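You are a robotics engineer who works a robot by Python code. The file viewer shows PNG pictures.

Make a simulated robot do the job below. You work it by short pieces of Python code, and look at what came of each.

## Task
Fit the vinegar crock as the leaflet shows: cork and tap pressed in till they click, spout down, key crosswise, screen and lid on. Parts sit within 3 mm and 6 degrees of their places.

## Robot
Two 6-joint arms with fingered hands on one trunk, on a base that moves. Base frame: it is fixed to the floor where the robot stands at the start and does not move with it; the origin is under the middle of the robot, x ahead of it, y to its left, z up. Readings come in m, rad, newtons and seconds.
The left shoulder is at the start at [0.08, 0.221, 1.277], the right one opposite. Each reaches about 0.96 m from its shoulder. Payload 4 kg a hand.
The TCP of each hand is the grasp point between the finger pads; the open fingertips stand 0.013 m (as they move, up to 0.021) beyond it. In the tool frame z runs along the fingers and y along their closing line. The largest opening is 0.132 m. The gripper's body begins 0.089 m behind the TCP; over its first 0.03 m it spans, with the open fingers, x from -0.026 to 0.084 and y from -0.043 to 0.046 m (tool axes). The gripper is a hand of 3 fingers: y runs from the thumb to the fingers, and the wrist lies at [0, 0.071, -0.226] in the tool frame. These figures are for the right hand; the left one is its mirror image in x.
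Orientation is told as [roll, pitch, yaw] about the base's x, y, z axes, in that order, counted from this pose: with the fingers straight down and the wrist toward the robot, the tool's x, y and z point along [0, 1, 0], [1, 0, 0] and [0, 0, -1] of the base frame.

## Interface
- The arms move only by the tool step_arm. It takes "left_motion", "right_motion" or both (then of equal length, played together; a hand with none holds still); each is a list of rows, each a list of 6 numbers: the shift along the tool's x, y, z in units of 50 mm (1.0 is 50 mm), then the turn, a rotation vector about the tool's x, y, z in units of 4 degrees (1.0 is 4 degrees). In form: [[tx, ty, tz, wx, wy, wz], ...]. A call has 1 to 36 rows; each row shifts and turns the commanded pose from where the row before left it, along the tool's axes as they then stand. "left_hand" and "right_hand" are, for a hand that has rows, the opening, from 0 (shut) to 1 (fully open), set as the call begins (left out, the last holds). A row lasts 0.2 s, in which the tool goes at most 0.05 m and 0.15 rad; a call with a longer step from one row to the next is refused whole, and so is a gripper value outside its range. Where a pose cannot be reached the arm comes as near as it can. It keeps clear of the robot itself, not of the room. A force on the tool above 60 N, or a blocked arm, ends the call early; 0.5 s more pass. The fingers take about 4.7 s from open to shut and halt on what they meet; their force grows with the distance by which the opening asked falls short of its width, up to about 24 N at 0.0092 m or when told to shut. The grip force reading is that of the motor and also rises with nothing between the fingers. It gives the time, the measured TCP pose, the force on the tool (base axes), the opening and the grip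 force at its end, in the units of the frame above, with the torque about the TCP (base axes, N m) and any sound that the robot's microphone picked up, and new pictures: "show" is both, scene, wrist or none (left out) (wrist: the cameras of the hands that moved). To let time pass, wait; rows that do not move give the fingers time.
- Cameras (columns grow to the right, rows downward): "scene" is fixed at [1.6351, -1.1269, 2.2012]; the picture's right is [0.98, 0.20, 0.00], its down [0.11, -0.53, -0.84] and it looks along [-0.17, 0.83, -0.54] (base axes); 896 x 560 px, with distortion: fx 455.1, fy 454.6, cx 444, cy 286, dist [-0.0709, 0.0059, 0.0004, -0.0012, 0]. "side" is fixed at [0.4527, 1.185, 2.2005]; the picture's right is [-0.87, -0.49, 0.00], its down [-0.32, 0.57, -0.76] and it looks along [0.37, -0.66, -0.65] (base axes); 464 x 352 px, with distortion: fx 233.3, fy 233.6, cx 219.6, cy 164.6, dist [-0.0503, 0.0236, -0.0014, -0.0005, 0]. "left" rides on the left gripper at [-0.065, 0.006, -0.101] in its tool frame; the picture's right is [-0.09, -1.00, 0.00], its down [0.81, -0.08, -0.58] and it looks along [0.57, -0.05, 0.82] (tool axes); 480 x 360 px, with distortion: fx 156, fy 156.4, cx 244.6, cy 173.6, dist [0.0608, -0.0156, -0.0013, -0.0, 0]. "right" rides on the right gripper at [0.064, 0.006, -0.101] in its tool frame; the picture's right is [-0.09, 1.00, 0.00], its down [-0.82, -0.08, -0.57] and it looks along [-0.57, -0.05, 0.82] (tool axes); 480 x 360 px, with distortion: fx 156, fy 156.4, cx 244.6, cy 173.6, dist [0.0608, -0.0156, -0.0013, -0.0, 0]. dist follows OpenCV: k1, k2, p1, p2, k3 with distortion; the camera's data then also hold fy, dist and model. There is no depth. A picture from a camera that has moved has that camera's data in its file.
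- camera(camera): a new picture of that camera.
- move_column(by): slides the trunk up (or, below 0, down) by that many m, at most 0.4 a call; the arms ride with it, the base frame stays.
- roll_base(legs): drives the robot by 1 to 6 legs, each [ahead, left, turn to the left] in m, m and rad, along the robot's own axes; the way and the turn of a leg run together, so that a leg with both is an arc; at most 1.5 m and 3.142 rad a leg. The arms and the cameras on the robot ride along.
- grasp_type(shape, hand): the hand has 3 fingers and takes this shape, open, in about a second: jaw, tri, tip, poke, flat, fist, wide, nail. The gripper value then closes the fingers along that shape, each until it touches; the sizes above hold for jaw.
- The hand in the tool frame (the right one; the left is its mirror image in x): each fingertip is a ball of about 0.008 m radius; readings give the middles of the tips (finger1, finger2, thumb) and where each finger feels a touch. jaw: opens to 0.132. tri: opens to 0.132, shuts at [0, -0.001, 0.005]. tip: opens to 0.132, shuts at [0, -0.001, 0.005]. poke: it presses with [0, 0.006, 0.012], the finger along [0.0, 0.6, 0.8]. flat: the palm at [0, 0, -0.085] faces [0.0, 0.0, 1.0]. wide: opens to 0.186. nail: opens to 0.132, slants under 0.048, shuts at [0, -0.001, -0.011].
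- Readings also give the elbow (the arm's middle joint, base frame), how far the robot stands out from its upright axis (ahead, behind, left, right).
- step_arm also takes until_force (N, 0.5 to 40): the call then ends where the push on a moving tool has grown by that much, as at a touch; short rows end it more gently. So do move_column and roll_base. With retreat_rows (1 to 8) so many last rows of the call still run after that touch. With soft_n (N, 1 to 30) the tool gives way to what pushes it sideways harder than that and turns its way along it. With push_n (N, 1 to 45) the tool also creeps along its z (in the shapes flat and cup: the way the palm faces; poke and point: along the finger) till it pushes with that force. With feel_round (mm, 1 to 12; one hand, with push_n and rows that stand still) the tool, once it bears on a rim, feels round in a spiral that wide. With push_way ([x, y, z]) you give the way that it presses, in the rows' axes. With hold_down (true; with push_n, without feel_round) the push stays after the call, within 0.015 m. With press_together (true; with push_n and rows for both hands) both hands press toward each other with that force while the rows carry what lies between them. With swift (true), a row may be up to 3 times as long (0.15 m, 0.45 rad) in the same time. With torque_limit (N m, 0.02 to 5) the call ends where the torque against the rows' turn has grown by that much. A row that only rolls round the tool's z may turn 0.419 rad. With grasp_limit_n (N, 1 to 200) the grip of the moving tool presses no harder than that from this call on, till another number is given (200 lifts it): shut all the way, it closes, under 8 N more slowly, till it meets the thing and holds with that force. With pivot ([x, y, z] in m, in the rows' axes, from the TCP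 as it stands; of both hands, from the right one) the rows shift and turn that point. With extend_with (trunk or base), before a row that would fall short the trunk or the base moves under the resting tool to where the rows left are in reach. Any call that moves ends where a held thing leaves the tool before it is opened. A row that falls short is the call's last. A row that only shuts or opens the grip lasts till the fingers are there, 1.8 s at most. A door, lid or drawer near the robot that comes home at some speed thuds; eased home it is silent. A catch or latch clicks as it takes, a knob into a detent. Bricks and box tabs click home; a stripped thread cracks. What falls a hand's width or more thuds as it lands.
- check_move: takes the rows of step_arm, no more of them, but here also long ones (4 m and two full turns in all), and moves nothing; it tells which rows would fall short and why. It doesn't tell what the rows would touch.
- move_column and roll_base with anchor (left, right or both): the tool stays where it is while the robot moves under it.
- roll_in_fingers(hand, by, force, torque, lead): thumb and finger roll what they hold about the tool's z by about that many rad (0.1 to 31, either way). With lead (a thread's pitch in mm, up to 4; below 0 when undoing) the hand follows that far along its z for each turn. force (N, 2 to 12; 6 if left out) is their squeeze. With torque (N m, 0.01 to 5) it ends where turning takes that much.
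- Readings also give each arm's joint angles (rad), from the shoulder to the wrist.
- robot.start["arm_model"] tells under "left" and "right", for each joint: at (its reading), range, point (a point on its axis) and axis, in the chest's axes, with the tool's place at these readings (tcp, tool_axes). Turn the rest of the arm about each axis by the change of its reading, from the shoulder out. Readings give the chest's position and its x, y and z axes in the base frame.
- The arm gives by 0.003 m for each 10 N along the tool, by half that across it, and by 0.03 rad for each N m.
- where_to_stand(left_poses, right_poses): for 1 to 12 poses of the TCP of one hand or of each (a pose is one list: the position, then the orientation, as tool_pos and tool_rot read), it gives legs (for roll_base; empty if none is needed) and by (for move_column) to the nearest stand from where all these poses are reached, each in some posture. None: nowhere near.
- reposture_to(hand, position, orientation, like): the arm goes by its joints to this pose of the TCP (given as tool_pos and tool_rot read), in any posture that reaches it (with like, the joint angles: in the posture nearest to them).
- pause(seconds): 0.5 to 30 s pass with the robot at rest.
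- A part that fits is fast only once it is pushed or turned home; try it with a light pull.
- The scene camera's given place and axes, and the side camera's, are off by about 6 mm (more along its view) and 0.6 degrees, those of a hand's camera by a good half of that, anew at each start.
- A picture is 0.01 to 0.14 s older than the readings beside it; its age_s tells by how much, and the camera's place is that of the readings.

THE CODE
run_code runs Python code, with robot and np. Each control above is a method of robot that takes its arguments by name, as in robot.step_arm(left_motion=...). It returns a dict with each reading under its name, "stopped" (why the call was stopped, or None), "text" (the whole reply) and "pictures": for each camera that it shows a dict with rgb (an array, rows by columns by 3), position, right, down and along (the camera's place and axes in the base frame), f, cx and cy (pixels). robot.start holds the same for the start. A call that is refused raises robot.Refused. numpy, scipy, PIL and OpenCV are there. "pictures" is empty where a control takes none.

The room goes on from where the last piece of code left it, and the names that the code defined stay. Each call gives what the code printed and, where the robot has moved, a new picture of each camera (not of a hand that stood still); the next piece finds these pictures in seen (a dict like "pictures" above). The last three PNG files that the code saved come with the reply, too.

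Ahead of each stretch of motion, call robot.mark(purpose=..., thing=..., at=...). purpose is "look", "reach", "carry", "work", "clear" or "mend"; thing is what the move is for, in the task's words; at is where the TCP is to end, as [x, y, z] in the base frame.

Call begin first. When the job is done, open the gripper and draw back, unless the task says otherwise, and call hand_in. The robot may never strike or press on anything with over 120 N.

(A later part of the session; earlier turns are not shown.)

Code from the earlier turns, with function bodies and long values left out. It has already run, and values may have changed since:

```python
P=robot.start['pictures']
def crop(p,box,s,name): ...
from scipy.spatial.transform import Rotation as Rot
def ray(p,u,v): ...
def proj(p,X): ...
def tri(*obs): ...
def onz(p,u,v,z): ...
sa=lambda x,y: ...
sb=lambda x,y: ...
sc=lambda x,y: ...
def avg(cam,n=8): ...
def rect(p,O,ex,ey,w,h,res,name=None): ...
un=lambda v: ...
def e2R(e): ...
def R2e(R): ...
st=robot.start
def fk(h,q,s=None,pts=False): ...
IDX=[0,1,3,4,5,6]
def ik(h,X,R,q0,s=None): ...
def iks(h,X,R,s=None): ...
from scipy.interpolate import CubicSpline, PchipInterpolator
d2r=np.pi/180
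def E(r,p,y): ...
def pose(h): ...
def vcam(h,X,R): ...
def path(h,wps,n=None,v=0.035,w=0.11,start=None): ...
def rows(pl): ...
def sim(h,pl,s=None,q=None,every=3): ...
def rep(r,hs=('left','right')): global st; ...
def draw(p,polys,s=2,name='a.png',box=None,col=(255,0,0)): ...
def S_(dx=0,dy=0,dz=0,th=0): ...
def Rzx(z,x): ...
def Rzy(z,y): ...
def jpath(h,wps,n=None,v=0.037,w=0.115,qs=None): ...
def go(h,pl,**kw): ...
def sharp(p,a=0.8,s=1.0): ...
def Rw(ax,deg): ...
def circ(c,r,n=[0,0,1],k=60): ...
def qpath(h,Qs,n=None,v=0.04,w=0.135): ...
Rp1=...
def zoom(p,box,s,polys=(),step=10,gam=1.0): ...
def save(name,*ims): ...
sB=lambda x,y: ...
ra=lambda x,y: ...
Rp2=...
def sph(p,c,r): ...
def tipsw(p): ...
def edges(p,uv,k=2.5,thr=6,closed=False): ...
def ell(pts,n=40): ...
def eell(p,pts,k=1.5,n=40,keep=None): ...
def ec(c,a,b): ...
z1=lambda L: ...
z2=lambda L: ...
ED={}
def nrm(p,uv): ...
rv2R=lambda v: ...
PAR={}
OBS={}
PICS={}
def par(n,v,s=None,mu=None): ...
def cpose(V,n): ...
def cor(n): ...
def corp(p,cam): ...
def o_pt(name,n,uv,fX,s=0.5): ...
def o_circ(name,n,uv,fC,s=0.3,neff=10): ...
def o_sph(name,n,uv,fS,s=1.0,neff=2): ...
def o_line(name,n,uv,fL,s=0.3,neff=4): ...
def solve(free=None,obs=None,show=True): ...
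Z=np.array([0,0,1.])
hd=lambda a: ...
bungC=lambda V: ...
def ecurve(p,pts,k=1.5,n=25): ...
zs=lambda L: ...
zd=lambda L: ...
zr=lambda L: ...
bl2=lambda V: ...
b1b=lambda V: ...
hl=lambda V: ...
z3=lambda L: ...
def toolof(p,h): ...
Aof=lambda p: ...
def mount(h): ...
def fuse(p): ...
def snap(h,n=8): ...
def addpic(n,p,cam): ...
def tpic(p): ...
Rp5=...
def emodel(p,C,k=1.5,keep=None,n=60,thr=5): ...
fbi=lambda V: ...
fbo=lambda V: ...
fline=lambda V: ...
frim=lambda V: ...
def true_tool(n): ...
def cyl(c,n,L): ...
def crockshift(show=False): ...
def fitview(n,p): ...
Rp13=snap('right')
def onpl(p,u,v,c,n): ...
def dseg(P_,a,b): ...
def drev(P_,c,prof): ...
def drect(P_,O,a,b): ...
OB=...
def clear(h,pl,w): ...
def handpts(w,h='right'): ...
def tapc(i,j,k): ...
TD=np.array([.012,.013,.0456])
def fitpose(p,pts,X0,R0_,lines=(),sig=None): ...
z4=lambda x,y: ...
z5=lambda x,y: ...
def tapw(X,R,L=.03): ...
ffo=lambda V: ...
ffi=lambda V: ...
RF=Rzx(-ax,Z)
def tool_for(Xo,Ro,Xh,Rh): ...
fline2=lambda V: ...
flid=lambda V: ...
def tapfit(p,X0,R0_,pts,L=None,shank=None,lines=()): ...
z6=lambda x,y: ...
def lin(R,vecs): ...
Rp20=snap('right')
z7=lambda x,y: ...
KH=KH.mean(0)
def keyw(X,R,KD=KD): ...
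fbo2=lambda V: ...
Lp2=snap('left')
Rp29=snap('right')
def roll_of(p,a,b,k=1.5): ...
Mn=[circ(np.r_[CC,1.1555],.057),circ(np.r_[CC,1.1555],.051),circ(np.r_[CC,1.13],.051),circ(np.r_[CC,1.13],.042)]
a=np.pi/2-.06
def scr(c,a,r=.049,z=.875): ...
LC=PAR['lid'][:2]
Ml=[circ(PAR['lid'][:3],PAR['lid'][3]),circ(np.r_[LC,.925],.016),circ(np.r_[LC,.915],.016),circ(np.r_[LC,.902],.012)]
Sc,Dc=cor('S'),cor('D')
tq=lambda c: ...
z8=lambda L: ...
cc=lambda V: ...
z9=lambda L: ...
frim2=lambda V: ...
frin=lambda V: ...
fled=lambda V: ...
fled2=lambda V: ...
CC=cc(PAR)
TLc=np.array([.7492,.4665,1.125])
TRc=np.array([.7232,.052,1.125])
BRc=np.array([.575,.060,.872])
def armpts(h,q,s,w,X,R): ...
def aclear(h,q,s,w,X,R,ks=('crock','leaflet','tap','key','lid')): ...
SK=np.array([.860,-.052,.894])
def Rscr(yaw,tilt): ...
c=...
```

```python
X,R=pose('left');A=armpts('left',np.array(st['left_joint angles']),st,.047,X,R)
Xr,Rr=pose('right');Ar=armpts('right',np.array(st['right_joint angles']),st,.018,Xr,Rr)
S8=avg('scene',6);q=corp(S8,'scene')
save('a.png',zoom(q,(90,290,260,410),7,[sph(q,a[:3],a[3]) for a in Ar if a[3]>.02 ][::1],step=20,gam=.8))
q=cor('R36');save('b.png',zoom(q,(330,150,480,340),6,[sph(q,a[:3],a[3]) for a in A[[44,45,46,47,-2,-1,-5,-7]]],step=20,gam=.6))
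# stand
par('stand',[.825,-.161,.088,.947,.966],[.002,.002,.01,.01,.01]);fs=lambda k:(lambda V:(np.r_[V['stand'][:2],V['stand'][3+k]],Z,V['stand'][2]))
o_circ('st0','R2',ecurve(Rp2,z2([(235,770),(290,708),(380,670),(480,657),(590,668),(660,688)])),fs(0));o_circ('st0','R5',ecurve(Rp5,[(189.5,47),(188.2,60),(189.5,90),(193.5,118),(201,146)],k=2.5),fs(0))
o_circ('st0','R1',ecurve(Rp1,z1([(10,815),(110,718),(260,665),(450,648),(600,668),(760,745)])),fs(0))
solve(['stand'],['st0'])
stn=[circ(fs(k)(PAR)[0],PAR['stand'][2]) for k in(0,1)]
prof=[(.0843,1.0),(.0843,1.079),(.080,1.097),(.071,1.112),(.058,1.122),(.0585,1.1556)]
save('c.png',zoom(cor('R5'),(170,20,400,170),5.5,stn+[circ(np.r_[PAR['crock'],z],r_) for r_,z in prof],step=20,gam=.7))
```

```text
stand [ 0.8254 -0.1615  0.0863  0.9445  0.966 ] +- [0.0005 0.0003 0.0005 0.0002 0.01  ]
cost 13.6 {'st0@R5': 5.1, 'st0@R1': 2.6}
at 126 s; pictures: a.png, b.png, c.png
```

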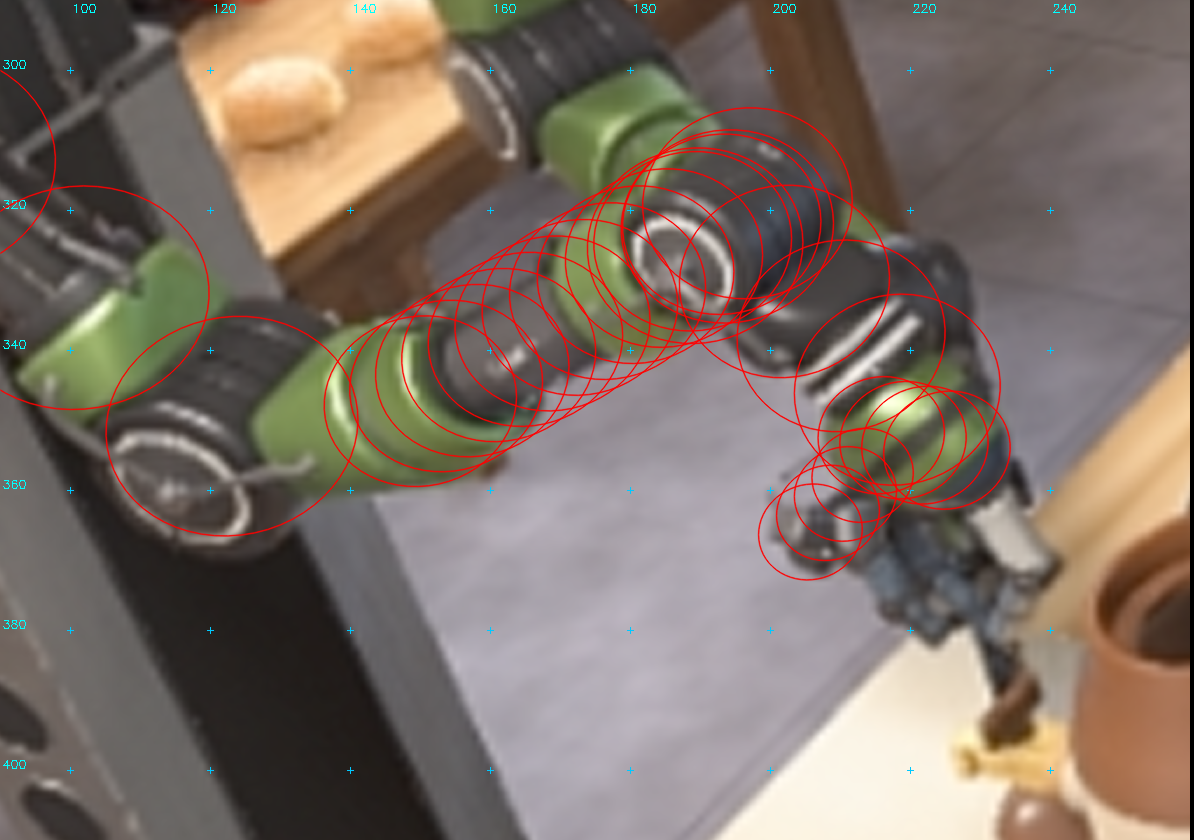

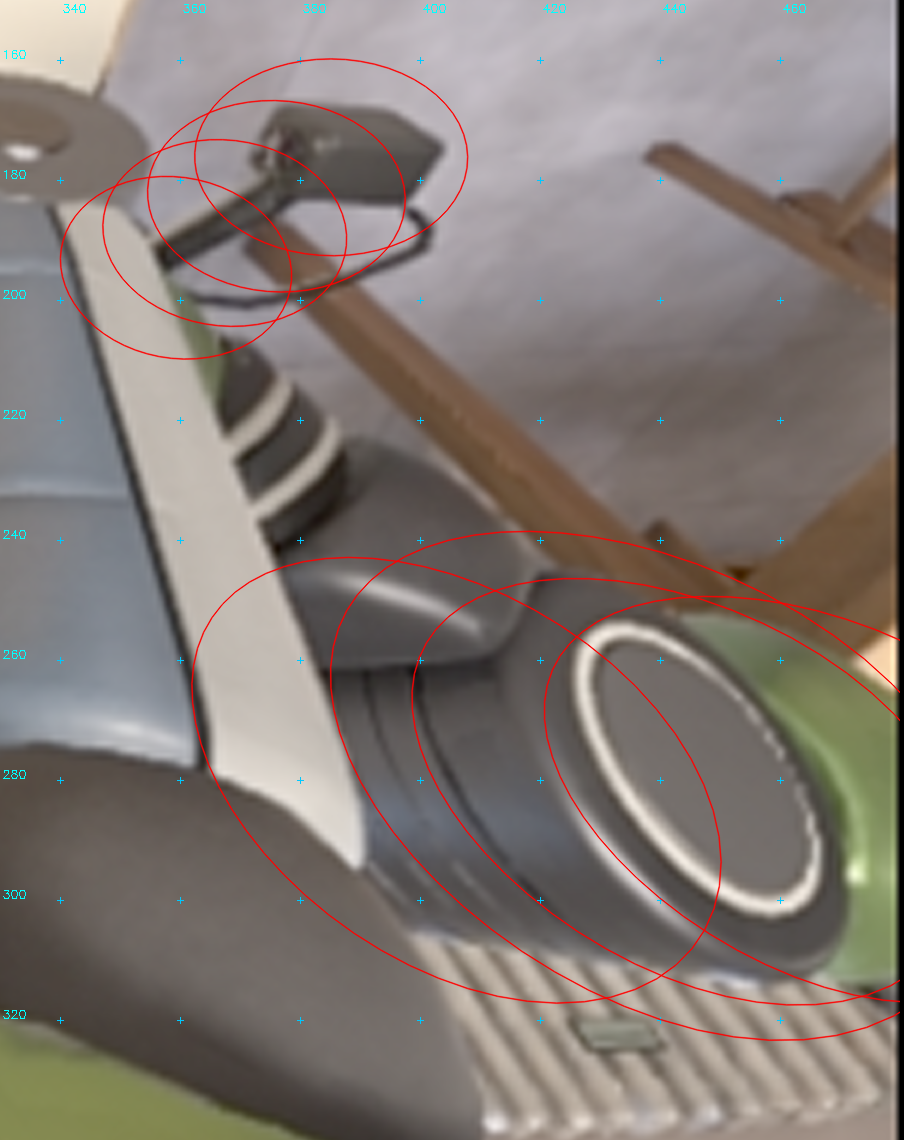

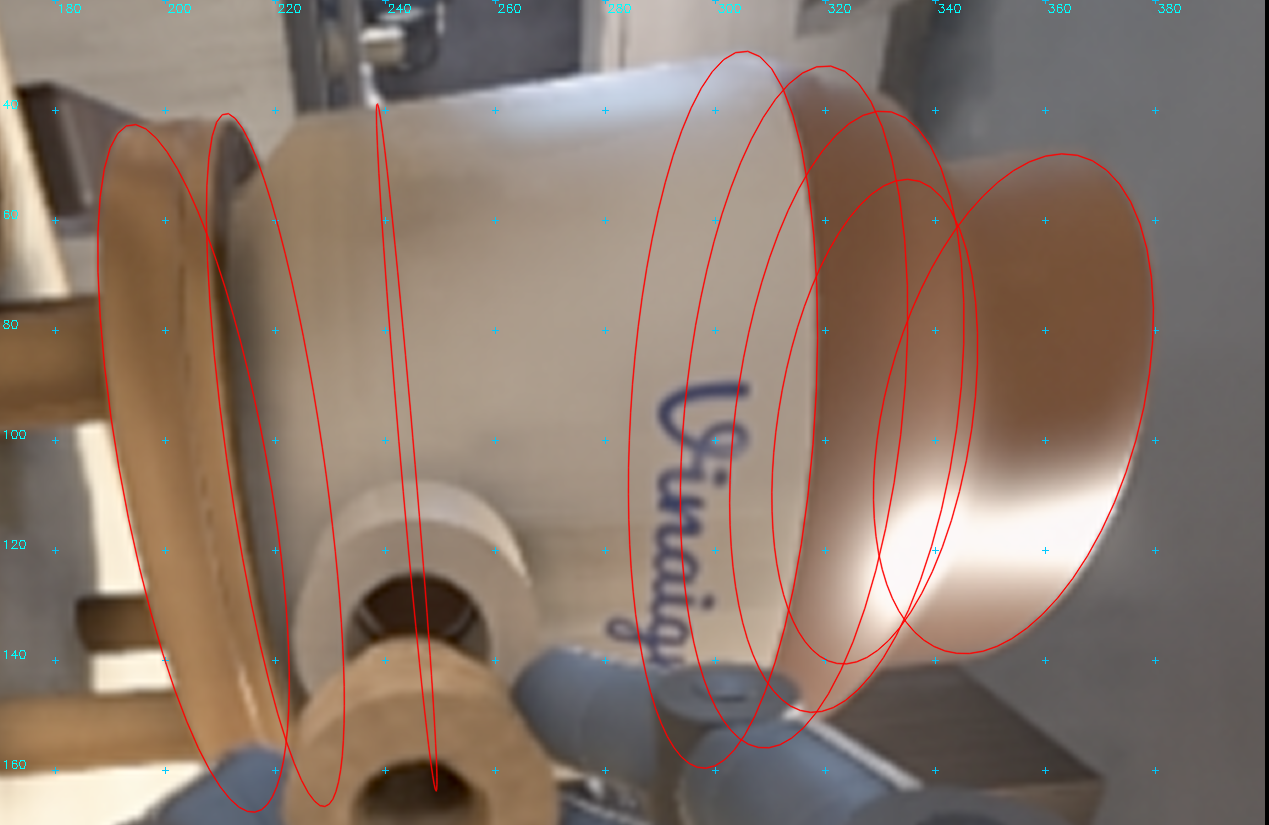

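```python
OB['crock']=lambda Q:drev(Q,CC,[(0,.944),(.0872,.944),(.0872,.966),(.0845,.966),(.0845,1.082),(.081,1.097),(.073,1.112),(.06,1.124),(.0588,1.156),(0,1.156)])
def armpts(h,q,s,w,X,R):
    pp=fk(h,q,s,True)[2];H=handpts(w,h);sg=1 if h=='right' else -1;H[H[:,3]==.045,3]=.038
    H=np.vstack([H,[[-sg*.028,0,z,.015] for z in(-.112,-.14)]])
    out=[np.c_[X+H[:,:3]@R.T,H[:,3]]]
    a5=un(np.cross(pp[5]-pp[4],pp[6]-pp[5]))
    for a,b,r,n in((pp[1],pp[3],.06,5),(pp[4],pp[5],.039,12),(pp[5]-a5*.018,pp[5]+a5*.018,.042,2)): out.append(np.c_[np.linspace(a,b,n),np.full(n,r)])
    return np.vstack(out)
for dx,dy,dz in((.11,-.28,.21),(.11,-.35,.21),(.11,-.35,.17),(.11,-.42,.17)):
    s=S_(dx,dy,dz);res=[]
    for yaw in(150,158,165,172,180):
        for tilt in(10,13,16,20):
            R=Rscr(yaw,tilt);X=SK-R[:,2]*.004;q,e=ik('left',X,R,[.1,.7,0,.6,.4,-.7,2.7],s)
            if e<.002: c=aclear('left',q,s,.025,X,R);res.append((min(c.values()),yaw,tilt,c,q[IDX].round(2)))
    res.sort(key=lambda t:-t[0]);print(dx,dy,dz)
    for t in res[:4]: print('  ',t)
s=S_(.11,-.35,.19)
for n,X,R in[('place',np.r_[CC,1.156],Rscr(168,13)),('above',np.r_[CC,1.22],Rscr(168,13)),('lid',[.659,-.084,.912],Rscr(168,8)),('lid 150',[.659,-.084,.912],Rscr(150,0)),('lid up',[.66,-.05,1.24],Rscr(168,8)),('lid place',np.r_[CC,1.24],Rscr(168,8)),('now',*pose('left'))]:
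    print(n,[q[IDX].round(2) for q in iks('left',X,R,s) if q[5]<0])
```

```text
0.11 -0.28 0.21
   (0.011, 172, 13, {'crock': 0.014, 'leaflet': 0.011, 'tap': 0.137, 'key': 0.134, 'lid': 0.097}, array([ 0.11,  0.78,  0.51,  0.53, -0.7 ,  2.67]))
   (0.011, 180, 13, {'crock': 0.011, 'leaflet': 0.017, 'tap': 0.133, 'key': 0.123, 'lid': 0.097}, array([ 0.1 ,  0.72,  0.63,  0.38, -0.69,  2.91]))
   (0.01, 165, 13, {'crock': 0.014, 'leaflet': 0.01, 'tap': 0.141, 'key': 0.148, 'lid': 0.098}, array([ 0.12,  0.9 ,  0.28,  0.69, -0.68,  2.4 ]))
   (0.008, 158, 10, {'crock': 0.008, 'leaflet': 0.017, 'tap': 0.143, 'key': 0.15, 'lid': 0.098}, array([ 0.11,  0.94,  0.21,  0.72, -0.7 ,  2.25]))
0.11 -0.35 0.21
   (0.014, 172, 13, {'crock': 0.014, 'leaflet': 0.02, 'tap': 0.137, 'key': 0.137, 'lid': 0.097}, array([ 0.22,  0.93,  0.21,  0.71, -0.64,  2.39]))
   (0.013, 180, 16, {'crock': 0.013, 'leaflet': 0.014, 'tap': 0.134, 'key': 0.13, 'lid': 0.097}, array([ 0.23,  0.85,  0.37,  0.62, -0.65,  2.62]))
   (0.011, 180, 13, {'crock': 0.011, 'leaflet': 0.024, 'tap': 0.133, 'key': 0.12, 'lid': 0.097}, array([ 0.21,  0.8 ,  0.47,  0.51, -0.67,  2.7 ]))
   (0.008, 172, 10, {'crock': 0.008, 'leaflet': 0.028, 'tap': 0.135, 'key': 0.125, 'lid': 0.097}, array([ 0.21,  0.85,  0.38,  0.58, -0.68,  2.51]))
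0.11 -0.35 0.17
   (0.014, 172, 13, {'crock': 0.014, 'leaflet': 0.016, 'tap': 0.132, 'key': 0.113, 'lid': 0.097}, array([ 0.22,  0.77,  0.65,  0.53, -0.87,  2.63]))
   (0.013, 165, 13, {'crock': 0.014, 'leaflet': 0.013, 'tap': 0.141, 'key': 0.123, 'lid': 0.098}, array([ 0.23,  0.84,  0.53,  0.63, -0.9 ,  2.45]))
   (0.013, 180, 16, {'crock': 0.013, 'leaflet': 0.013, 'tap': 0.129, 'key': 0.111, 'lid': 0.097}, array([ 0.23,  0.74,  0.71,  0.49, -0.84,  2.8 ]))
   (0.012, 158, 13, {'crock': 0.014, 'leaflet': 0.012, 'tap': 0.146, 'key': 0.14, 'lid': 0.099}, array([ 0.24,  0.97,  0.26,  0.74, -0.87,  2.21]))
0.11 -0.42 0.17
   (0.014, 172, 13, {'crock': 0.014, 'leaflet': 0.024, 'tap': 0.137, 'key': 0.123, 'lid': 0.097}, array([ 0.33,  0.97,  0.26,  0.69, -0.78,  2.36]))
   (0.013, 180, 16, {'crock': 0.013, 'leaflet': 0.019, 'tap': 0.133, 'key': 0.113, 'lid': 0.097}, array([ 0.34,  0.88,  0.44,  0.62, -0.79,  2.58]))
   (0.011, 180, 13, {'crock': 0.011, 'leaflet': 0.028, 'tap': 0.124, 'key': 0.104, 'lid': 0.097}, array([ 0.32,  0.83,  0.54,  0.53, -0.81,  2.64]))
   (0.008, 165, 10, {'crock': 0.008, 'leaflet': 0.03, 'tap': 0.139, 'key': 0.125, 'lid': 0.097}, array([ 0.32,  1.  ,  0.21,  0.71, -0.8 ,  2.22]))
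place []
above []
lid [array([ 0.22,  0.1 ,  1.7 ,  0.4 , -1.2 ,  2.73])]
lid 150 [array([ 0.2 ,  0.09,  1.7 ,  0.46, -1.27,  2.4 ])]
lid up []
lid place []
now [array([ 0.61, -0.12,  1.8 ,  0.82, -1.52, -1.42])]
at 126 s; pictures: none, as the robot has not moved
```

```python
for dx,dy,dz in((.13,-.35,.21),(.13,-.35,.17),(.125,-.40,.17),(.125,-.40,.14)):
    s=S_(dx,dy,dz);print(dx,dy,dz)
    for yaw in(154,158,162,166,170):
        R=Rscr(yaw,13);X=SK-R[:,2]*.004;q,e=ik('left',X,R,[.1,.7,0,.6,.4,-.7,2.7],s);c=aclear('left',q,s,.025,X,R,('crock','leaflet'))
        q2,e2=ik('left',np.r_[CC,1.156],R,[.1,.7,0,1.2,.2,-1.2,2.8],s);q3,e3=ik('left',np.r_[CC,1.205],R,q2,s)
        print('  ',yaw,c,'q3 %.2f e %.3f'%(q[3],e),'place',q2[IDX].round(2),'%.3f'%e2,'above q6 %.2f %.3f'%(q3[6],e3))
```

```text
0.13 -0.35 0.21
   154 {'crock': 0.014, 'leaflet': 0.016} q3 0.21 e 0.006 place [ 0.08  0.69  1.46  0.49 -1.59  2.85] 0.000 above q6 2.89 0.000
   158 {'crock': 0.014, 'leaflet': 0.016} q3 0.21 e 0.002 place [ 0.07  0.67  1.48  0.45 -1.57  2.91] 0.000 above q6 2.95 0.000
   162 {'crock': 0.014, 'leaflet': 0.015} q3 0.39 e 0.000 place [ 0.07  0.66  1.51  0.41 -1.55  2.97] 0.000 above q6 3.00 0.002
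   166 {'crock': 0.014, 'leaflet': 0.015} q3 0.50 e 0.000 place [ 0.07  0.65  1.52  0.38 -1.53  3.  ] 0.007 above q6 3.00 0.019
   170 {'crock': 0.014, 'leaflet': 0.016} q3 0.58 e 0.000 place [ 0.07  0.64  1.52  0.36 -1.51  3.  ] 0.025 above q6 3.00 0.035
0.13 -0.35 0.17
   154 {'crock': 0.014, 'leaflet': 0.008} q3 0.58 e 0.000 place [ 0.08  0.74  1.49  0.5  -1.66  2.88] 0.000 above q6 2.93 0.000
   158 {'crock': 0.014, 'leaflet': 0.009} q3 0.65 e 0.000 place [ 0.07  0.73  1.51  0.46 -1.64  2.94] 0.000 above q6 2.99 0.000
   162 {'crock': 0.014, 'leaflet': 0.012} q3 0.71 e 0.000 place [ 0.07  0.72  1.54  0.41 -1.63  3.  ] 0.000 above q6 3.00 0.011
   166 {'crock': 0.014, 'leaflet': 0.013} q3 0.77 e 0.000 place [ 0.07  0.71  1.54  0.39 -1.61  3.  ] 0.017 above q6 3.00 0.027
   170 {'crock': 0.014, 'leaflet': 0.016} q3 0.81 e 0.000 place [ 0.08  0.7   1.54  0.37 -1.59  3.  ] 0.034 above q6 3.00 0.044
0.125 -0.4 0.17
   154 {'crock': 0.014, 'leaflet': 0.019} q3 0.21 e 0.004 place [ 0.16  0.77  1.44  0.54 -1.67  2.81] 0.000 above q6 2.86 0.000
   158 {'crock': 0.014, 'leaflet': 0.018} q3 0.30 e 0.000 place [ 0.16  0.76  1.46  0.5  -1.65  2.87] 0.000 above q6 2.92 0.000
   162 {'crock': 0.014, 'leaflet': 0.017} q3 0.47 e 0.000 place [ 0.15  0.74  1.49  0.46 -1.64  2.93] 0.000 above q6 2.97 0.000
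   166 {'crock': 0.014, 'leaflet': 0.018} q3 0.56 e 0.000 place [ 0.15  0.73  1.51  0.42 -1.62  2.99] 0.000 above q6 3.00 0.007
   170 {'crock': 0.014, 'leaflet': 0.02} q3 0.63 e 0.000 place [ 0.15  0.72  1.52  0.39 -1.6   3.  ] 0.013 above q6 3.00 0.024
0.125 -0.4 0.14
   154 {'crock': 0.014, 'leaflet': 0.014} q3 0.52 e 0.000 place [ 0.16  0.81  1.45  0.54 -1.72  2.84] 0.000 above q6 2.89 0.000
   158 {'crock': 0.014, 'leaflet': 0.015} q3 0.61 e 0.000 place [ 0.16  0.8   1.48  0.51 -1.7   2.9 ] 0.000 above q6 2.94 0.000
   162 {'crock': 0.014, 'leaflet': 0.017} q3 0.68 e 0.000 place [ 0.15  0.79  1.5   0.46 -1.69  2.96] 0.000 above q6 3.00 0.000
   166 {'crock': 0.014, 'leaflet': 0.018} q3 0.73 e 0.000 place [ 0.15  0.78  1.52  0.42 -1.68  3.  ] 0.003 above q6 3.00 0.014
   170 {'crock': 0.014, 'leaflet': 0.02} q3 0.79 e 0.000 place [ 0.15  0.77  1.52  0.4  -1.66  3.  ] 0.020 above q6 3.00 0.030
at 126 s; pictures: none, as the robot has not moved
```

```python
X,R=pose('right');Xn=X+[-.09,-.05,.02]
robot.mark(purpose='clear',thing='key',at=Xn.tolist())
go('right',path('right',[(Xn,E(0,0,168))],n=7),right_hand=0.3)
robot.mark(purpose='reach',thing='screen',at=SK.tolist())
r=rep(robot.roll_base(legs=[[0.132,-0.381,-0.063]],anchor='left'))
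print(st['robot x, y, heading'],st['chest position'],st['chest axes'])
```

```text
t 128.1 stopped: None
right [ 0.5817 -0.2039  1.1156] [  0.1   0.  168. ] F [0.0, -0.2, -0.5] T [-0.06, -0.03, 0.01] w 0.0402 gf 0.0 q [-0.075, 0.312, 0.0, 1.993, -0.182, -1.623, -2.932]
  right joints allow a turn about the tool's z of : [1.047, 0.0]
t 136.5 stopped: None
left [ 0.6229 -0.0949  1.0118] [ 44.7 -86.8 -91.9] F [-0.2, 0.8, 0.2] T [-0.03, -0.01, 0.0] w 0.0471 gf 0.0 q [0.812, -0.103, 0.0, 1.73, 0.834, -1.576, -1.557]
right [ 0.6854 -0.623   1.1168] [  0.2   0.  164.2] F [-0.4, 0.6, -0.4] T [-0.03, -0.01, -0.01] w 0.0402 gf 0.0 q [-0.075, 0.312, 0.0, 1.991, -0.182, -1.623, -2.93]
[0.1175, -0.3841, -0.068] [0.1224, -0.3803, 1.4883] [[0.9977, -0.0678, -0.0019], [0.0678, 0.9977, -0.0008], [0.002, 0.0007, 1.0]]
at 136 s; pictures: scene, right, side
```

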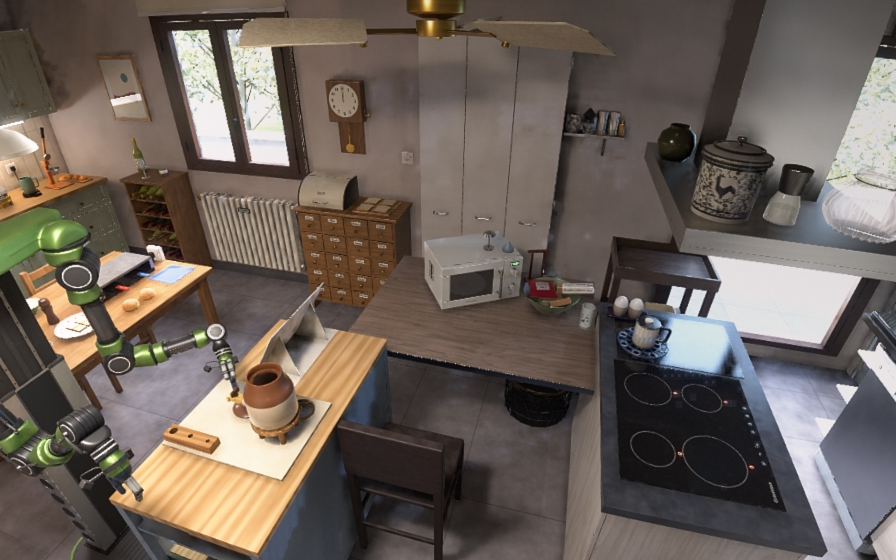

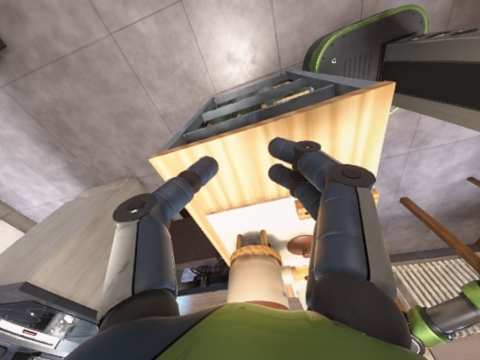

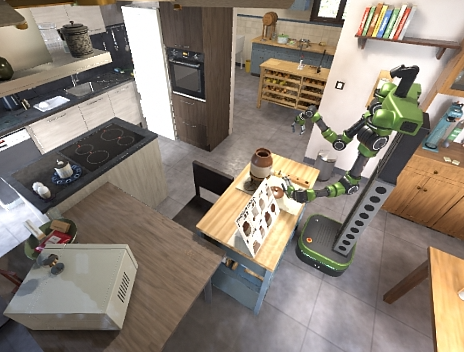

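```python
def pclear(h,pl,w,s=None,q=None,ks=('crock','leaflet','tap','key','lid'),extra=None):
    s=s or st;q=np.array(st[h+'_joint angles']) if q is None else q;out={};em=0
    for i,(X,R) in enumerate(pl):
        q,e=ik(h,X,R,q,s);em=max(em,e);A=armpts(h,q,s,w,X,R)
        if extra is not None: A=np.vstack([A,np.c_[X+extra[:,:3]@R.T,extra[:,3]]])
        for k in ks:
            d=round(float((OB[k](A[:,:3])-A[:,3]).min()),3)
            if k not in out or d<out[k][0]: out[k]=(d,i)
    print(out,'ik err %.3f'%em,'q end',q[IDX].round(2));return q
RS=Rscr(161,13);XSg=SK-RS[:,2]*.004
XS1=XSg-RS[:,2]*.115+[0,0,0]
q1,e=ik('left',XS1,RS,[.3,.8,0,.7,.6,-.9,2.5]);print(XS1,q1,e)
q0=np.array(st['left_joint angles']);X0,R0_=pose('left')
ss=np.linspace(0,1,9);Rq=[fk('left',q0+(q1-q0)*t)[1] for t in ss]
print([round(Rot.from_matrix(a.T@b).magnitude()/d2r) for a,b in zip(Rq[:-1],Rq[1:])],Rot.from_matrix(R0_.T@RS).magnitude()/d2r)
for t in ss: X,R=fk('left',q0+(q1-q0)*t);print(round(t,2),X.round(3),'z',R[:,2].round(2),'y',R[:,1].round(2))
```

```text
[ 0.8687 -0.0267  1.01  ] [ 0.4033  0.8091  0.      0.79    0.6131 -1.1852  2.4429] 1.6691741541565164e-09
[27, 27, 27, 26, 26, 26, 26, 26] 149.38000113633538
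0.0 [ 0.62  -0.095  1.014] z [ 0.68 -0.73 -0.04] y [-0.01 -0.06  1.  ]
0.12 [ 0.69  -0.045  1.005] z [ 0.87 -0.49 -0.1 ] y [0.22 0.2  0.95]
0.25 [0.748 0.006 0.99 ] z [ 0.95 -0.22 -0.24] y [0.32 0.49 0.81]
0.38 [0.788 0.047 0.972] z [ 0.9   0.02 -0.43] y [0.27 0.75 0.6 ]
0.5 [0.814 0.074 0.958] z [ 0.75  0.19 -0.63] y [0.08 0.92 0.38]
0.62 [0.828 0.079 0.951] z [ 0.52  0.25 -0.81] y [-0.2   0.96  0.17]
0.75 [0.837 0.062 0.956] z [ 0.27  0.19 -0.94] y [-0.5   0.86  0.03]
0.88 [0.849 0.025 0.976] z [ 0.06  0.03 -1.  ] y [-0.77  0.64 -0.03]
1.0 [ 0.869 -0.027  1.01 ] z [-0.07 -0.21 -0.97] y [-0.95  0.33 -0.  ]
at 136 s; pictures: none, as the robot has not moved
```

```python
def hpath(h,q1,TX,n,start=None,s=None,tend=1.0,Rend=None):
    q0=np.array(st[h+'_joint angles']);X0,Rs=start or pose(h);dR=Rot.from_matrix(Rs@fk(h,q0)[1].T).as_rotvec()
    f=PchipInterpolator([0]+[t for t,x in TX],[X0]+[x for t,x in TX])
    k=np.arange(n)+.5;sp=np.minimum(1,np.minimum(k,n-k)/2.5);ts=np.r_[0,np.cumsum(sp)]/sp.sum()
    out=[]
    for t in ts:
        u=min(1,t/tend);out.append((f(min(t,1)),rv2R(dR*(1-u))@fk(h,q0+(q1-q0)*u)[1]))
    return out
XS1=XSg-RS[:,2]*.14+[0,.002,0];q1,e=ik('left',XS1,RS,q1)
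pl=hpath('left',q1,[(.22,[.625,-.08,1.08]),(.48,[.72,-.05,1.15]),(.72,[.825,-.022,1.14]),(.88,[.865,-.017,1.085]),(1,XS1)],35,tend=.9)
sim('left',pl,every=4);pclear('left',pl[:8],.047);pclear('left',pl,.028);print(np.linalg.norm(np.array(rows(pl))[:,3:],axis=1).max()*4*d2r);print(robot.check_move(left_motion=rows(pl))['text'])
s2=dict(st);s2['chest position']=np.array(st['chest position'])-[0,0,.04]
pclear('left',path('left',[(XSg-RS[:,2]*.04,RS),(XSg,RS)],start=(XS1-[0,0,.04],RS),n=8),.028,s=s2,q=q1);
```

```text
0 [ 0.623 -0.095  1.012] q [ 0.81 -0.09  1.72  0.83 -1.57 -1.56] e 0.000 elb [ 0.22 -0.16  1.11] wr [0.47 0.07 1.09]
4 [ 0.623 -0.09   1.039] q [ 0.8  -0.18  1.89  0.81 -1.63 -1.12] e 0.000 elb [ 0.19 -0.19  1.11] wr [0.45 0.04 1.13]
8 [ 0.625 -0.081  1.077] q [ 0.74 -0.25  2.13  0.79 -1.69 -0.46] e 0.000 elb [ 0.17 -0.2   1.12] wr [0.44 0.01 1.18]
12 [ 0.652 -0.068  1.118] q [ 0.6  -0.15  2.26  0.74 -1.76  0.29] e 0.000 elb [ 0.2  -0.18  1.11] wr [ 0.47 -0.02  1.26]
16 [ 0.709 -0.053  1.149] q [ 0.45  0.11  2.19  0.68 -1.82  1.01] e 0.000 elb [ 0.29 -0.14  1.12] wr [ 0.55 -0.03  1.32]
20 [ 0.764 -0.037  1.148] q [ 0.39  0.35  1.94  0.62 -1.79  1.54] e 0.000 elb [ 0.37 -0.11  1.15] wr [ 0.64 -0.03  1.35]
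24 [ 0.818 -0.023  1.142] q [ 0.38  0.58  1.6   0.58 -1.68  1.97] e 0.000 elb [ 0.44 -0.09  1.2 ] wr [ 0.73 -0.    1.36]
28 [ 0.855 -0.018  1.109] q [ 0.39  0.75  1.21  0.57 -1.49  2.34] e 0.000 elb [ 0.48 -0.08  1.24] wr [0.79 0.03 1.33]
32 [ 0.869 -0.018  1.059] q [ 0.42  0.82  0.91  0.59 -1.3   2.51] e 0.000 elb [ 0.5  -0.06  1.26] wr [0.82 0.05 1.28]
35 [ 0.871 -0.019  1.034] q [ 0.41  0.82  0.84  0.6  -1.24  2.47] e 0.000 elb [ 0.5  -0.06  1.26] wr [0.82 0.05 1.25]
{'crock': (0.109, 1), 'leaflet': (0.077, 0), 'tap': (0.037, 0), 'key': (0.045, 0), 'lid': (0.052, 0)} ik err 0.000 q end [ 0.76 -0.23  2.07  0.8  -1.68 -0.63]
{'crock': (0.025, 22), 'leaflet': (0.058, 20), 'tap': (0.037, 0), 'key': (0.044, 0), 'lid': (0.058, 0)} ik err 0.000 q end [ 0.41  0.82  0.84  0.6  -1.24  2.47]
0.127358835946239
every row is in reach
left fingertips at the last pose, as now bent (base frame): [[0.844, 0.0, 1.026], [0.836, -0.022, 1.031], [0.902, -0.032, 1.03]]
{'crock': (0.014, 7), 'leaflet': (0.016, 6), 'tap': (0.134, 8), 'key': (0.114, 8), 'lid': (0.097, 8)} ik err 0.000 q end [ 0.37  0.8   0.6   0.66 -1.    2.34]
at 136 s; pictures: scene, side
```

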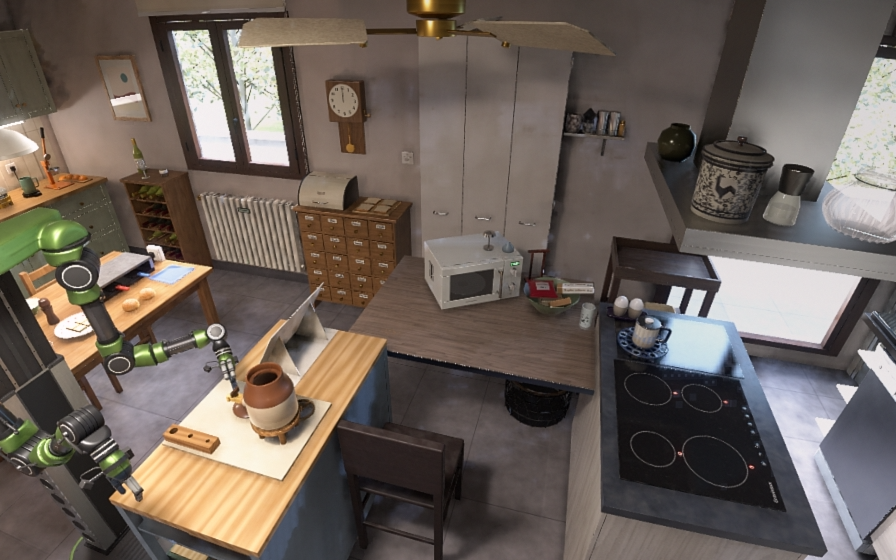

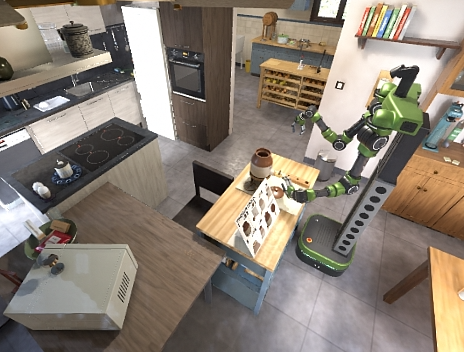

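```python
pl=hpath('left',q1,[(.22,[.628,-.078,1.08]),(.48,[.72,-.038,1.15]),(.72,[.825,-.012,1.14]),(.88,[.865,-.013,1.085]),(1,XS1)],35,tend=.9);pclear('left',pl,.028)
robot.mark(purpose='reach',thing='screen',at=XSg.tolist())
if go('left',pl,left_hand=0.2):
    Lp8=snap('left');addpic('L8',Lp8,'left');print(Lp8['tool'][0]-XS1,st['left_fingertips'])
    save('a.png',zoom(cor('L8'),(190,70,300,170),10,scr(SK[:2],np.pi/2-.06),gam=.6))
```

```text
{'crock': (0.033, 22), 'leaflet': (0.047, 20), 'tap': (0.037, 0), 'key': (0.044, 0), 'lid': (0.058, 0)} ik err 0.000 q end [ 0.41  0.82  0.84  0.6  -1.24  2.47]
t 144.6 stopped: None
left [ 0.8701 -0.0201  1.0333] [ 12.8  -0.1 161.1] F [-0.1, -1.7, 0.0] T [0.0, -0.01, 0.02] w 0.0266 gf 0.1 q [0.414, 0.798, 0.0, 0.895, 0.595, -1.262, 2.489]
  left joints allow a turn about the tool's z of : [0.524, -0.349]
[-0.0008 -0.0012 -0.001 ] [[-0.0124, 0.0214, 0.0059], [0.0114, 0.0206, 0.0045], [-0.0006, -0.0217, 0.0036]]
at 145 s; pictures: scene, left, side, a.png
```

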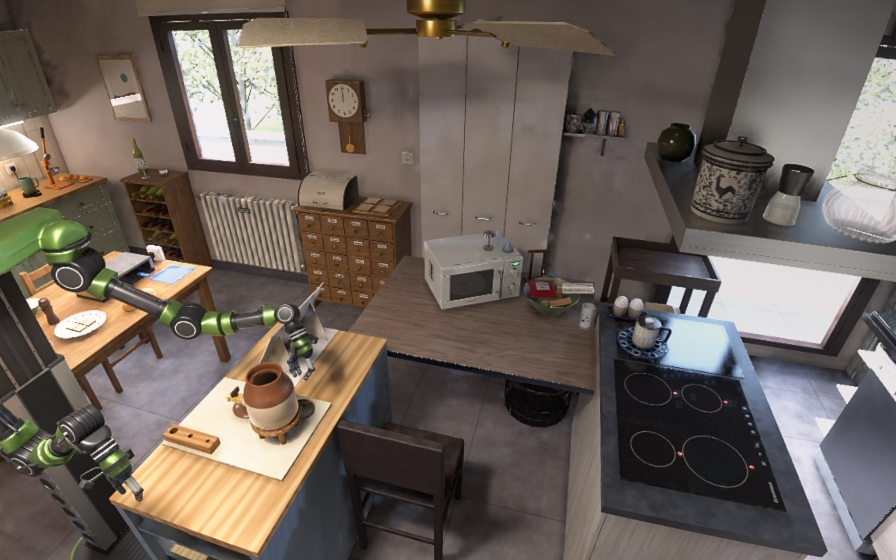

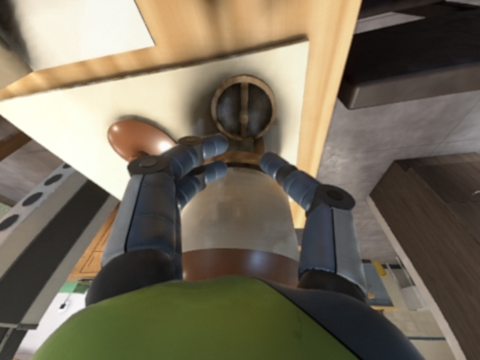

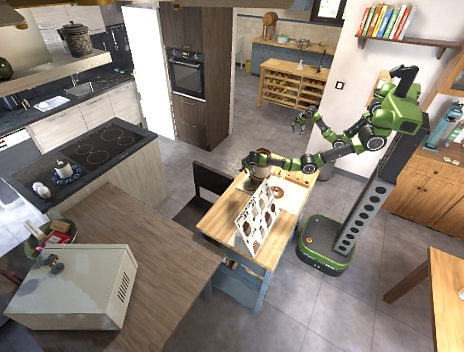

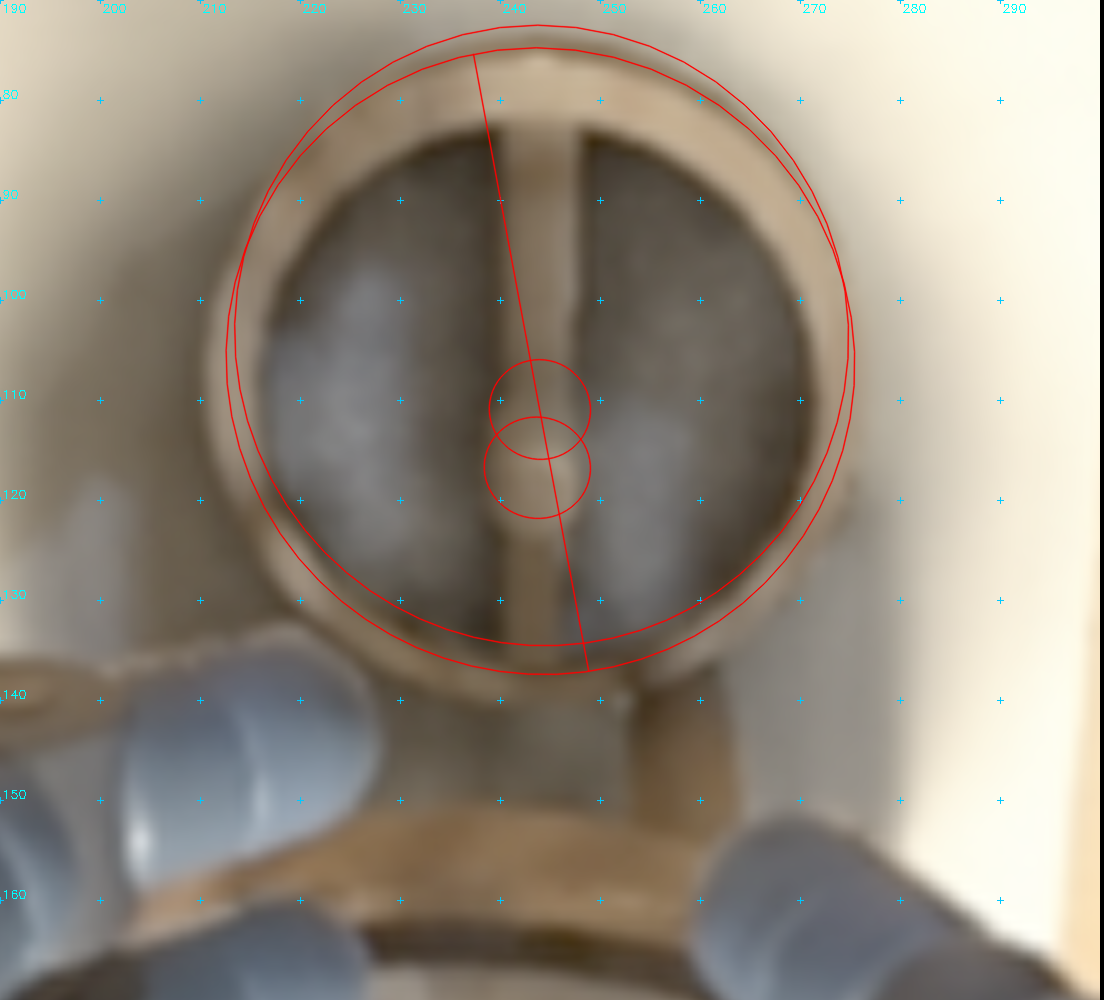

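```python
rep(robot.move_column(by=-0.04),('left',))
Lp9=snap('left');addpic('L9',Lp9,'left')
par('scr',[.859,-.0555,.884]);par('scr_r',[.0505,.043])
fso=lambda V:(V['scr'],Z,V['scr_r'][0]);fsi=lambda V:(V['scr'],Z,V['scr_r'][1])
for n in('L8','L9'):
    q=cor(n);c=proj(q,PAR['scr'])[0]
    ED['si'+n]=emodel(q,fsi(PAR),2.2,n=70,thr=5,keep=lambda u,v:abs(u-c[0])>7 and not(u<232 and v>128) and v<148);o_circ('si',n,ED['si'+n],fsi,s=.4)
    ED['so'+n]=emodel(q,fso(PAR),2,n=70,thr=5,keep=lambda u,v:not(u<232 and v>128) and v<148);o_circ('so',n,ED['so'+n],fso,s=.8)
    ED['st'+n]=emodel(q,fs(0)(PAR),3,n=200,thr=5,keep=lambda u,v:231<u<257 and v<185);o_circ('st0',n,ED['st'+n],fs(0),s=.6,neff=3)
ED['lineL8']=emodel(cor('L8'),fline2(PAR),4,n=150,keep=lambda u,v:186<u<294 and v<268);o_circ('line','L8',ED['lineL8'],fline2)
zz=lambda L:[(145+x/11,135+y/11) for x,y in L]
o_circ('so','R20',ecurve(Rp20,zz([(440,153),(330,160),(220,188),(130,235),(93,300)])),fso,s=.6,neff=5)
o_circ('so','R13',ecurve(Rp13,[(157,2),(161.5,12),(165,20)],n=8),fso,s=.6,neff=3)
solve(show=['cam_left','scr','scr_r','j_L8','j_L9','crock','dcr']);CC=cc(PAR)
print(tri((cor('R20'),181,152.5),(cor('R13'),169.7,28.7),(cor('L8'),243.3,119.3)))
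q=cor('L8');d=onz(q,244.1,84,.883)-onz(q,243.3,134,.883);SA=np.arctan2(d[1],d[0]);print('bar yaw',SA/d2r)
save('a.png',zoom(cor('L9'),(190,70,300,185),9,scr(PAR['scr'][:2],SA,r=PAR['scr_r'][0])+[ED['siL9'],ED['soL9'],ED['stL9']],gam=.6))
for yaw in(153,157,161):
    R=Rscr(yaw,13);X=np.r_[PAR['scr'][:2],.895]-R[:,2]*.004;q,e=ik('left',X,R,st['left_joint angles']);print(yaw,aclear('left',q,st,.025,X,R,('crock','leaflet')),q[IDX].round(2),round(e,4))
for yaw in(164,167,170,173):
    R=Rscr(yaw,13);print(yaw,[(ik('left',np.r_[CC,z],R,[.2,.7,0,1.4,.4,-1.6,2.8])[0][6].round(3)) for z in(1.152,1.19)])
```

```text
t 145.9 stopped: None
left [ 0.8692 -0.0208  0.9941] [ 12.8  -0.1 161.1] F [-0.5, -0.5, -0.5] T [0.02, 0.02, 0.02] w 0.0266 gf 0.1 q [0.414, 0.796, 0.0, 0.899, 0.595, -1.265, 2.491]
cam_left [ 0.0014  0.0047 -0.0059 -0.0013  0.0009 -0.0004] +- [0.0007 0.0007 0.0009 0.0039 0.004  0.0028]
crock [ 0.8241 -0.1609] +- [0.0006 0.0004]
dcr [ 0.0008 -0.0002] +- [0.0004 0.0004]
j_L8 [ 0.0003 -0.     -0.0001 -0.      0.0003 -0.0003] +- [0.0005 0.0005 0.0005 0.0015 0.0015 0.0015]
j_L9 [-0.0002 -0.0002 -0.0001  0.0003 -0.0003 -0.0001] +- [0.0005 0.0005 0.0005 0.0015 0.0015 0.0016]
scr [ 0.8587 -0.0548  0.8841] +- [0.0008 0.0007 0.0008]
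scr_r [0.0516 0.0446] +- [0.0004 0.0003]
cost 142.5 {'ch@R1': 3.3, 'co@R1': 2.4, 'bo@R1': 3.8, 'ch@R2': 3.0, 'rim@S': 2.4, 'rim@R0': 3.5, 'lid@R1': 2.2, 'lid@R2': 3.5, 'ch@R3': 4.6, 'co@R3': 2.9, 'lid@R3': 2.7, 'bo@R6': 3.3, 'fo@R13': 3.0, 'bo@R27': 2.0, 'rim@R5': 2.1, 'st0@R5': 5.1, 'st0@R1': 2.6, 'si@L8': 4.0, 'so@L8': 2.3, 'si@L9': 4.7, 'st0@L9': 2.8, 'so@R20': 2.0}
(array([ 0.8589, -0.0547,  0.9027]), [0.0008, 0.0008, 0.0001])
bar yaw 75.2564371635293
153 {'crock': 0.011, 'leaflet': 0.016} [ 0.37  0.85  0.49  0.72 -1.05  2.17] 0.0
157 {'crock': 0.011, 'leaflet': 0.016} [ 0.37  0.81  0.58  0.69 -1.04  2.27] 0.0
161 {'crock': 0.011, 'leaflet': 0.017} [ 0.37  0.77  0.66  0.65 -1.02  2.36] 0.0
164 [np.float64(2.979), np.float64(3.002)]
167 [np.float64(3.002), np.float64(3.002)]
170 [np.float64(3.002), np.float64(3.002)]
173 [np.float64(3.002), np.float64(3.002)]
at 146 s; pictures: scene, right, left, side, a.png
```

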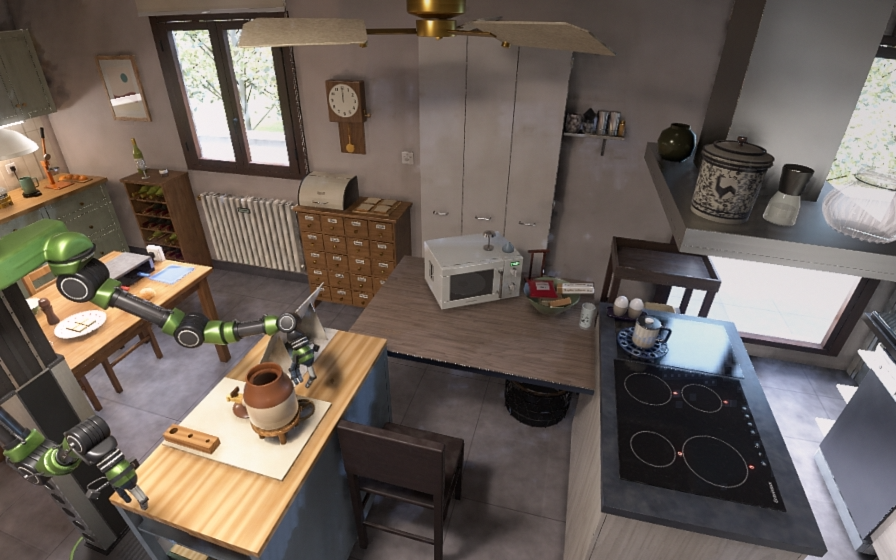

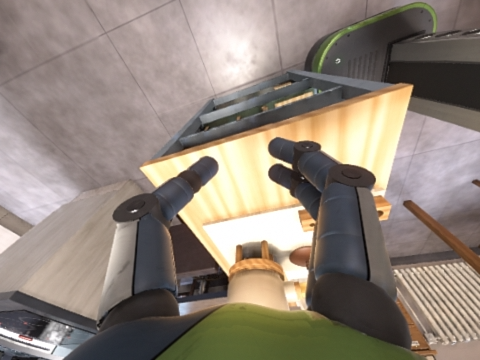

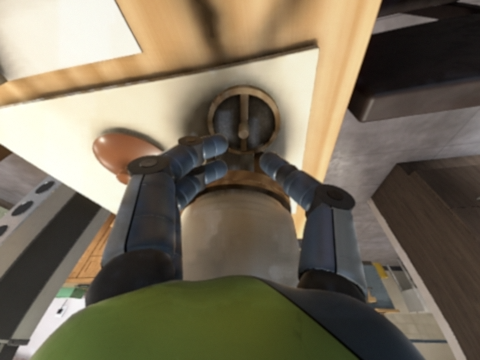

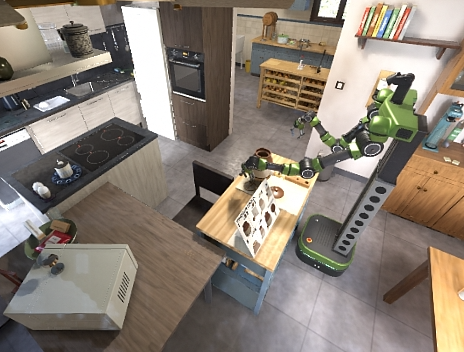

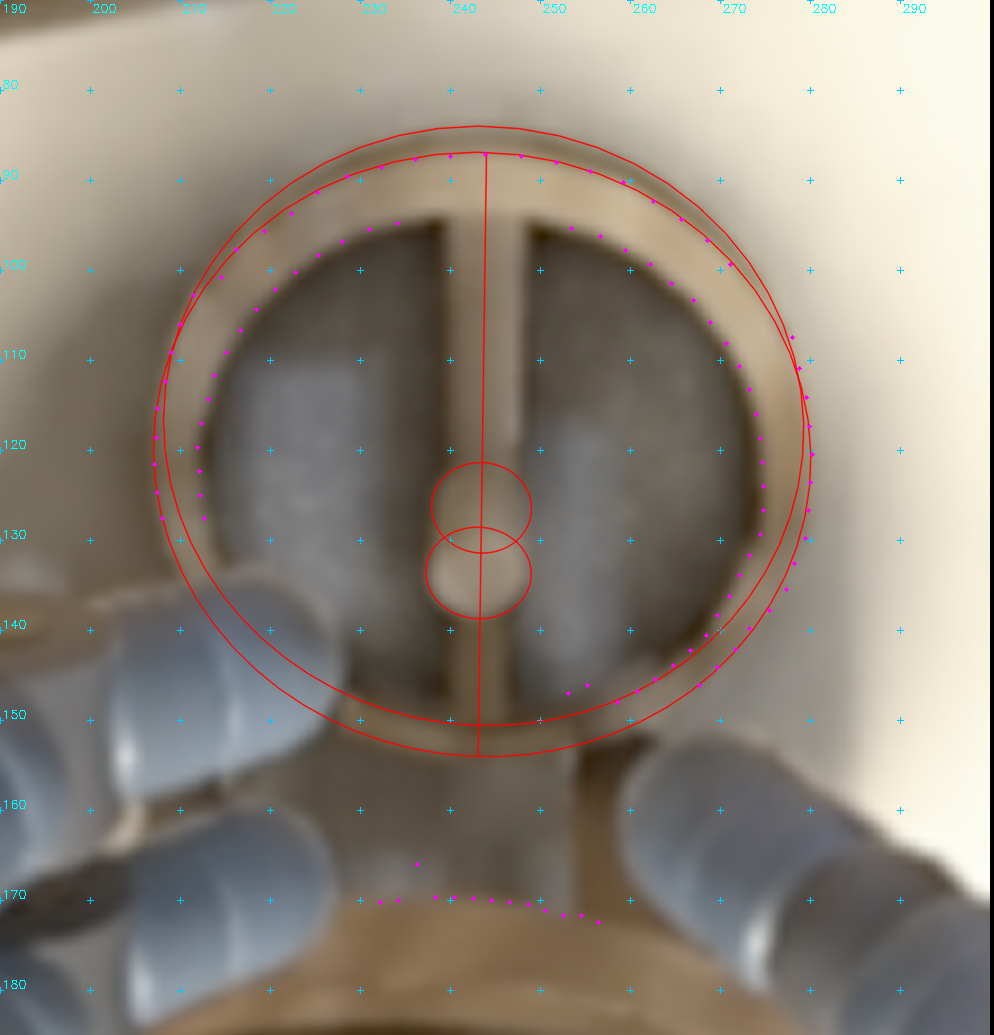

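```python
RS=Rscr(152.5,13.3);SK=np.r_[PAR['scr'][:2],.8947];XSg=SK-RS@[0,.0022,.0045]
robot.mark(purpose='reach',thing='screen',at=XSg.tolist())
pl=path('left',[(XSg-RS[:,2]*.03,RS),(XSg,RS)],start=true_tool('L9'),n=12);pclear('left',pl,.026)
if go('left',pl,until_force=5):
    Lp10=snap('left');addpic('L10',Lp10,'left');q=cor('L10');c=proj(q,PAR['scr'])[0]
    e=emodel(q,fsi(PAR),2.5,n=90,thr=5,keep=lambda u,v:abs(u-c[0]-8)>14 and v<128);o_circ('si','L10',e,fsi,s=.4);solve(['j_L10'],['@L10'])
    X,R=true_tool('L10');print('knob in tool',R.T@(SK-X))
    save('a.png',zoom(cor('L10'),(170,85,320,225),7.5,scr(PAR['scr'][:2],SA,r=PAR['scr_r'][0])+[e],gam=.6))
```

```text
{'crock': (0.011, 12), 'leaflet': (0.017, 10), 'tap': (0.146, 9), 'key': (0.127, 11), 'lid': (0.101, 11)} ik err 0.000 q end [ 0.37  0.89  0.43  0.74 -1.04  2.15]
t 151.5 stopped: None
left [ 0.8614 -0.0537  0.8991] [ 13.2   0.1 152.6] F [-0.2, 1.1, 0.1] T [-0.03, 0.01, 0.0] w 0.0266 gf 0.0 q [0.374, 0.852, 0.0, 0.51, 0.721, -1.068, 2.18]
  left joints allow a turn about the tool's z of : [0.0, -0.524]
cost 2.1 {}
knob in tool [0.001  0.0025 0.0045]
at 151 s; pictures: scene, left, side, a.png
```

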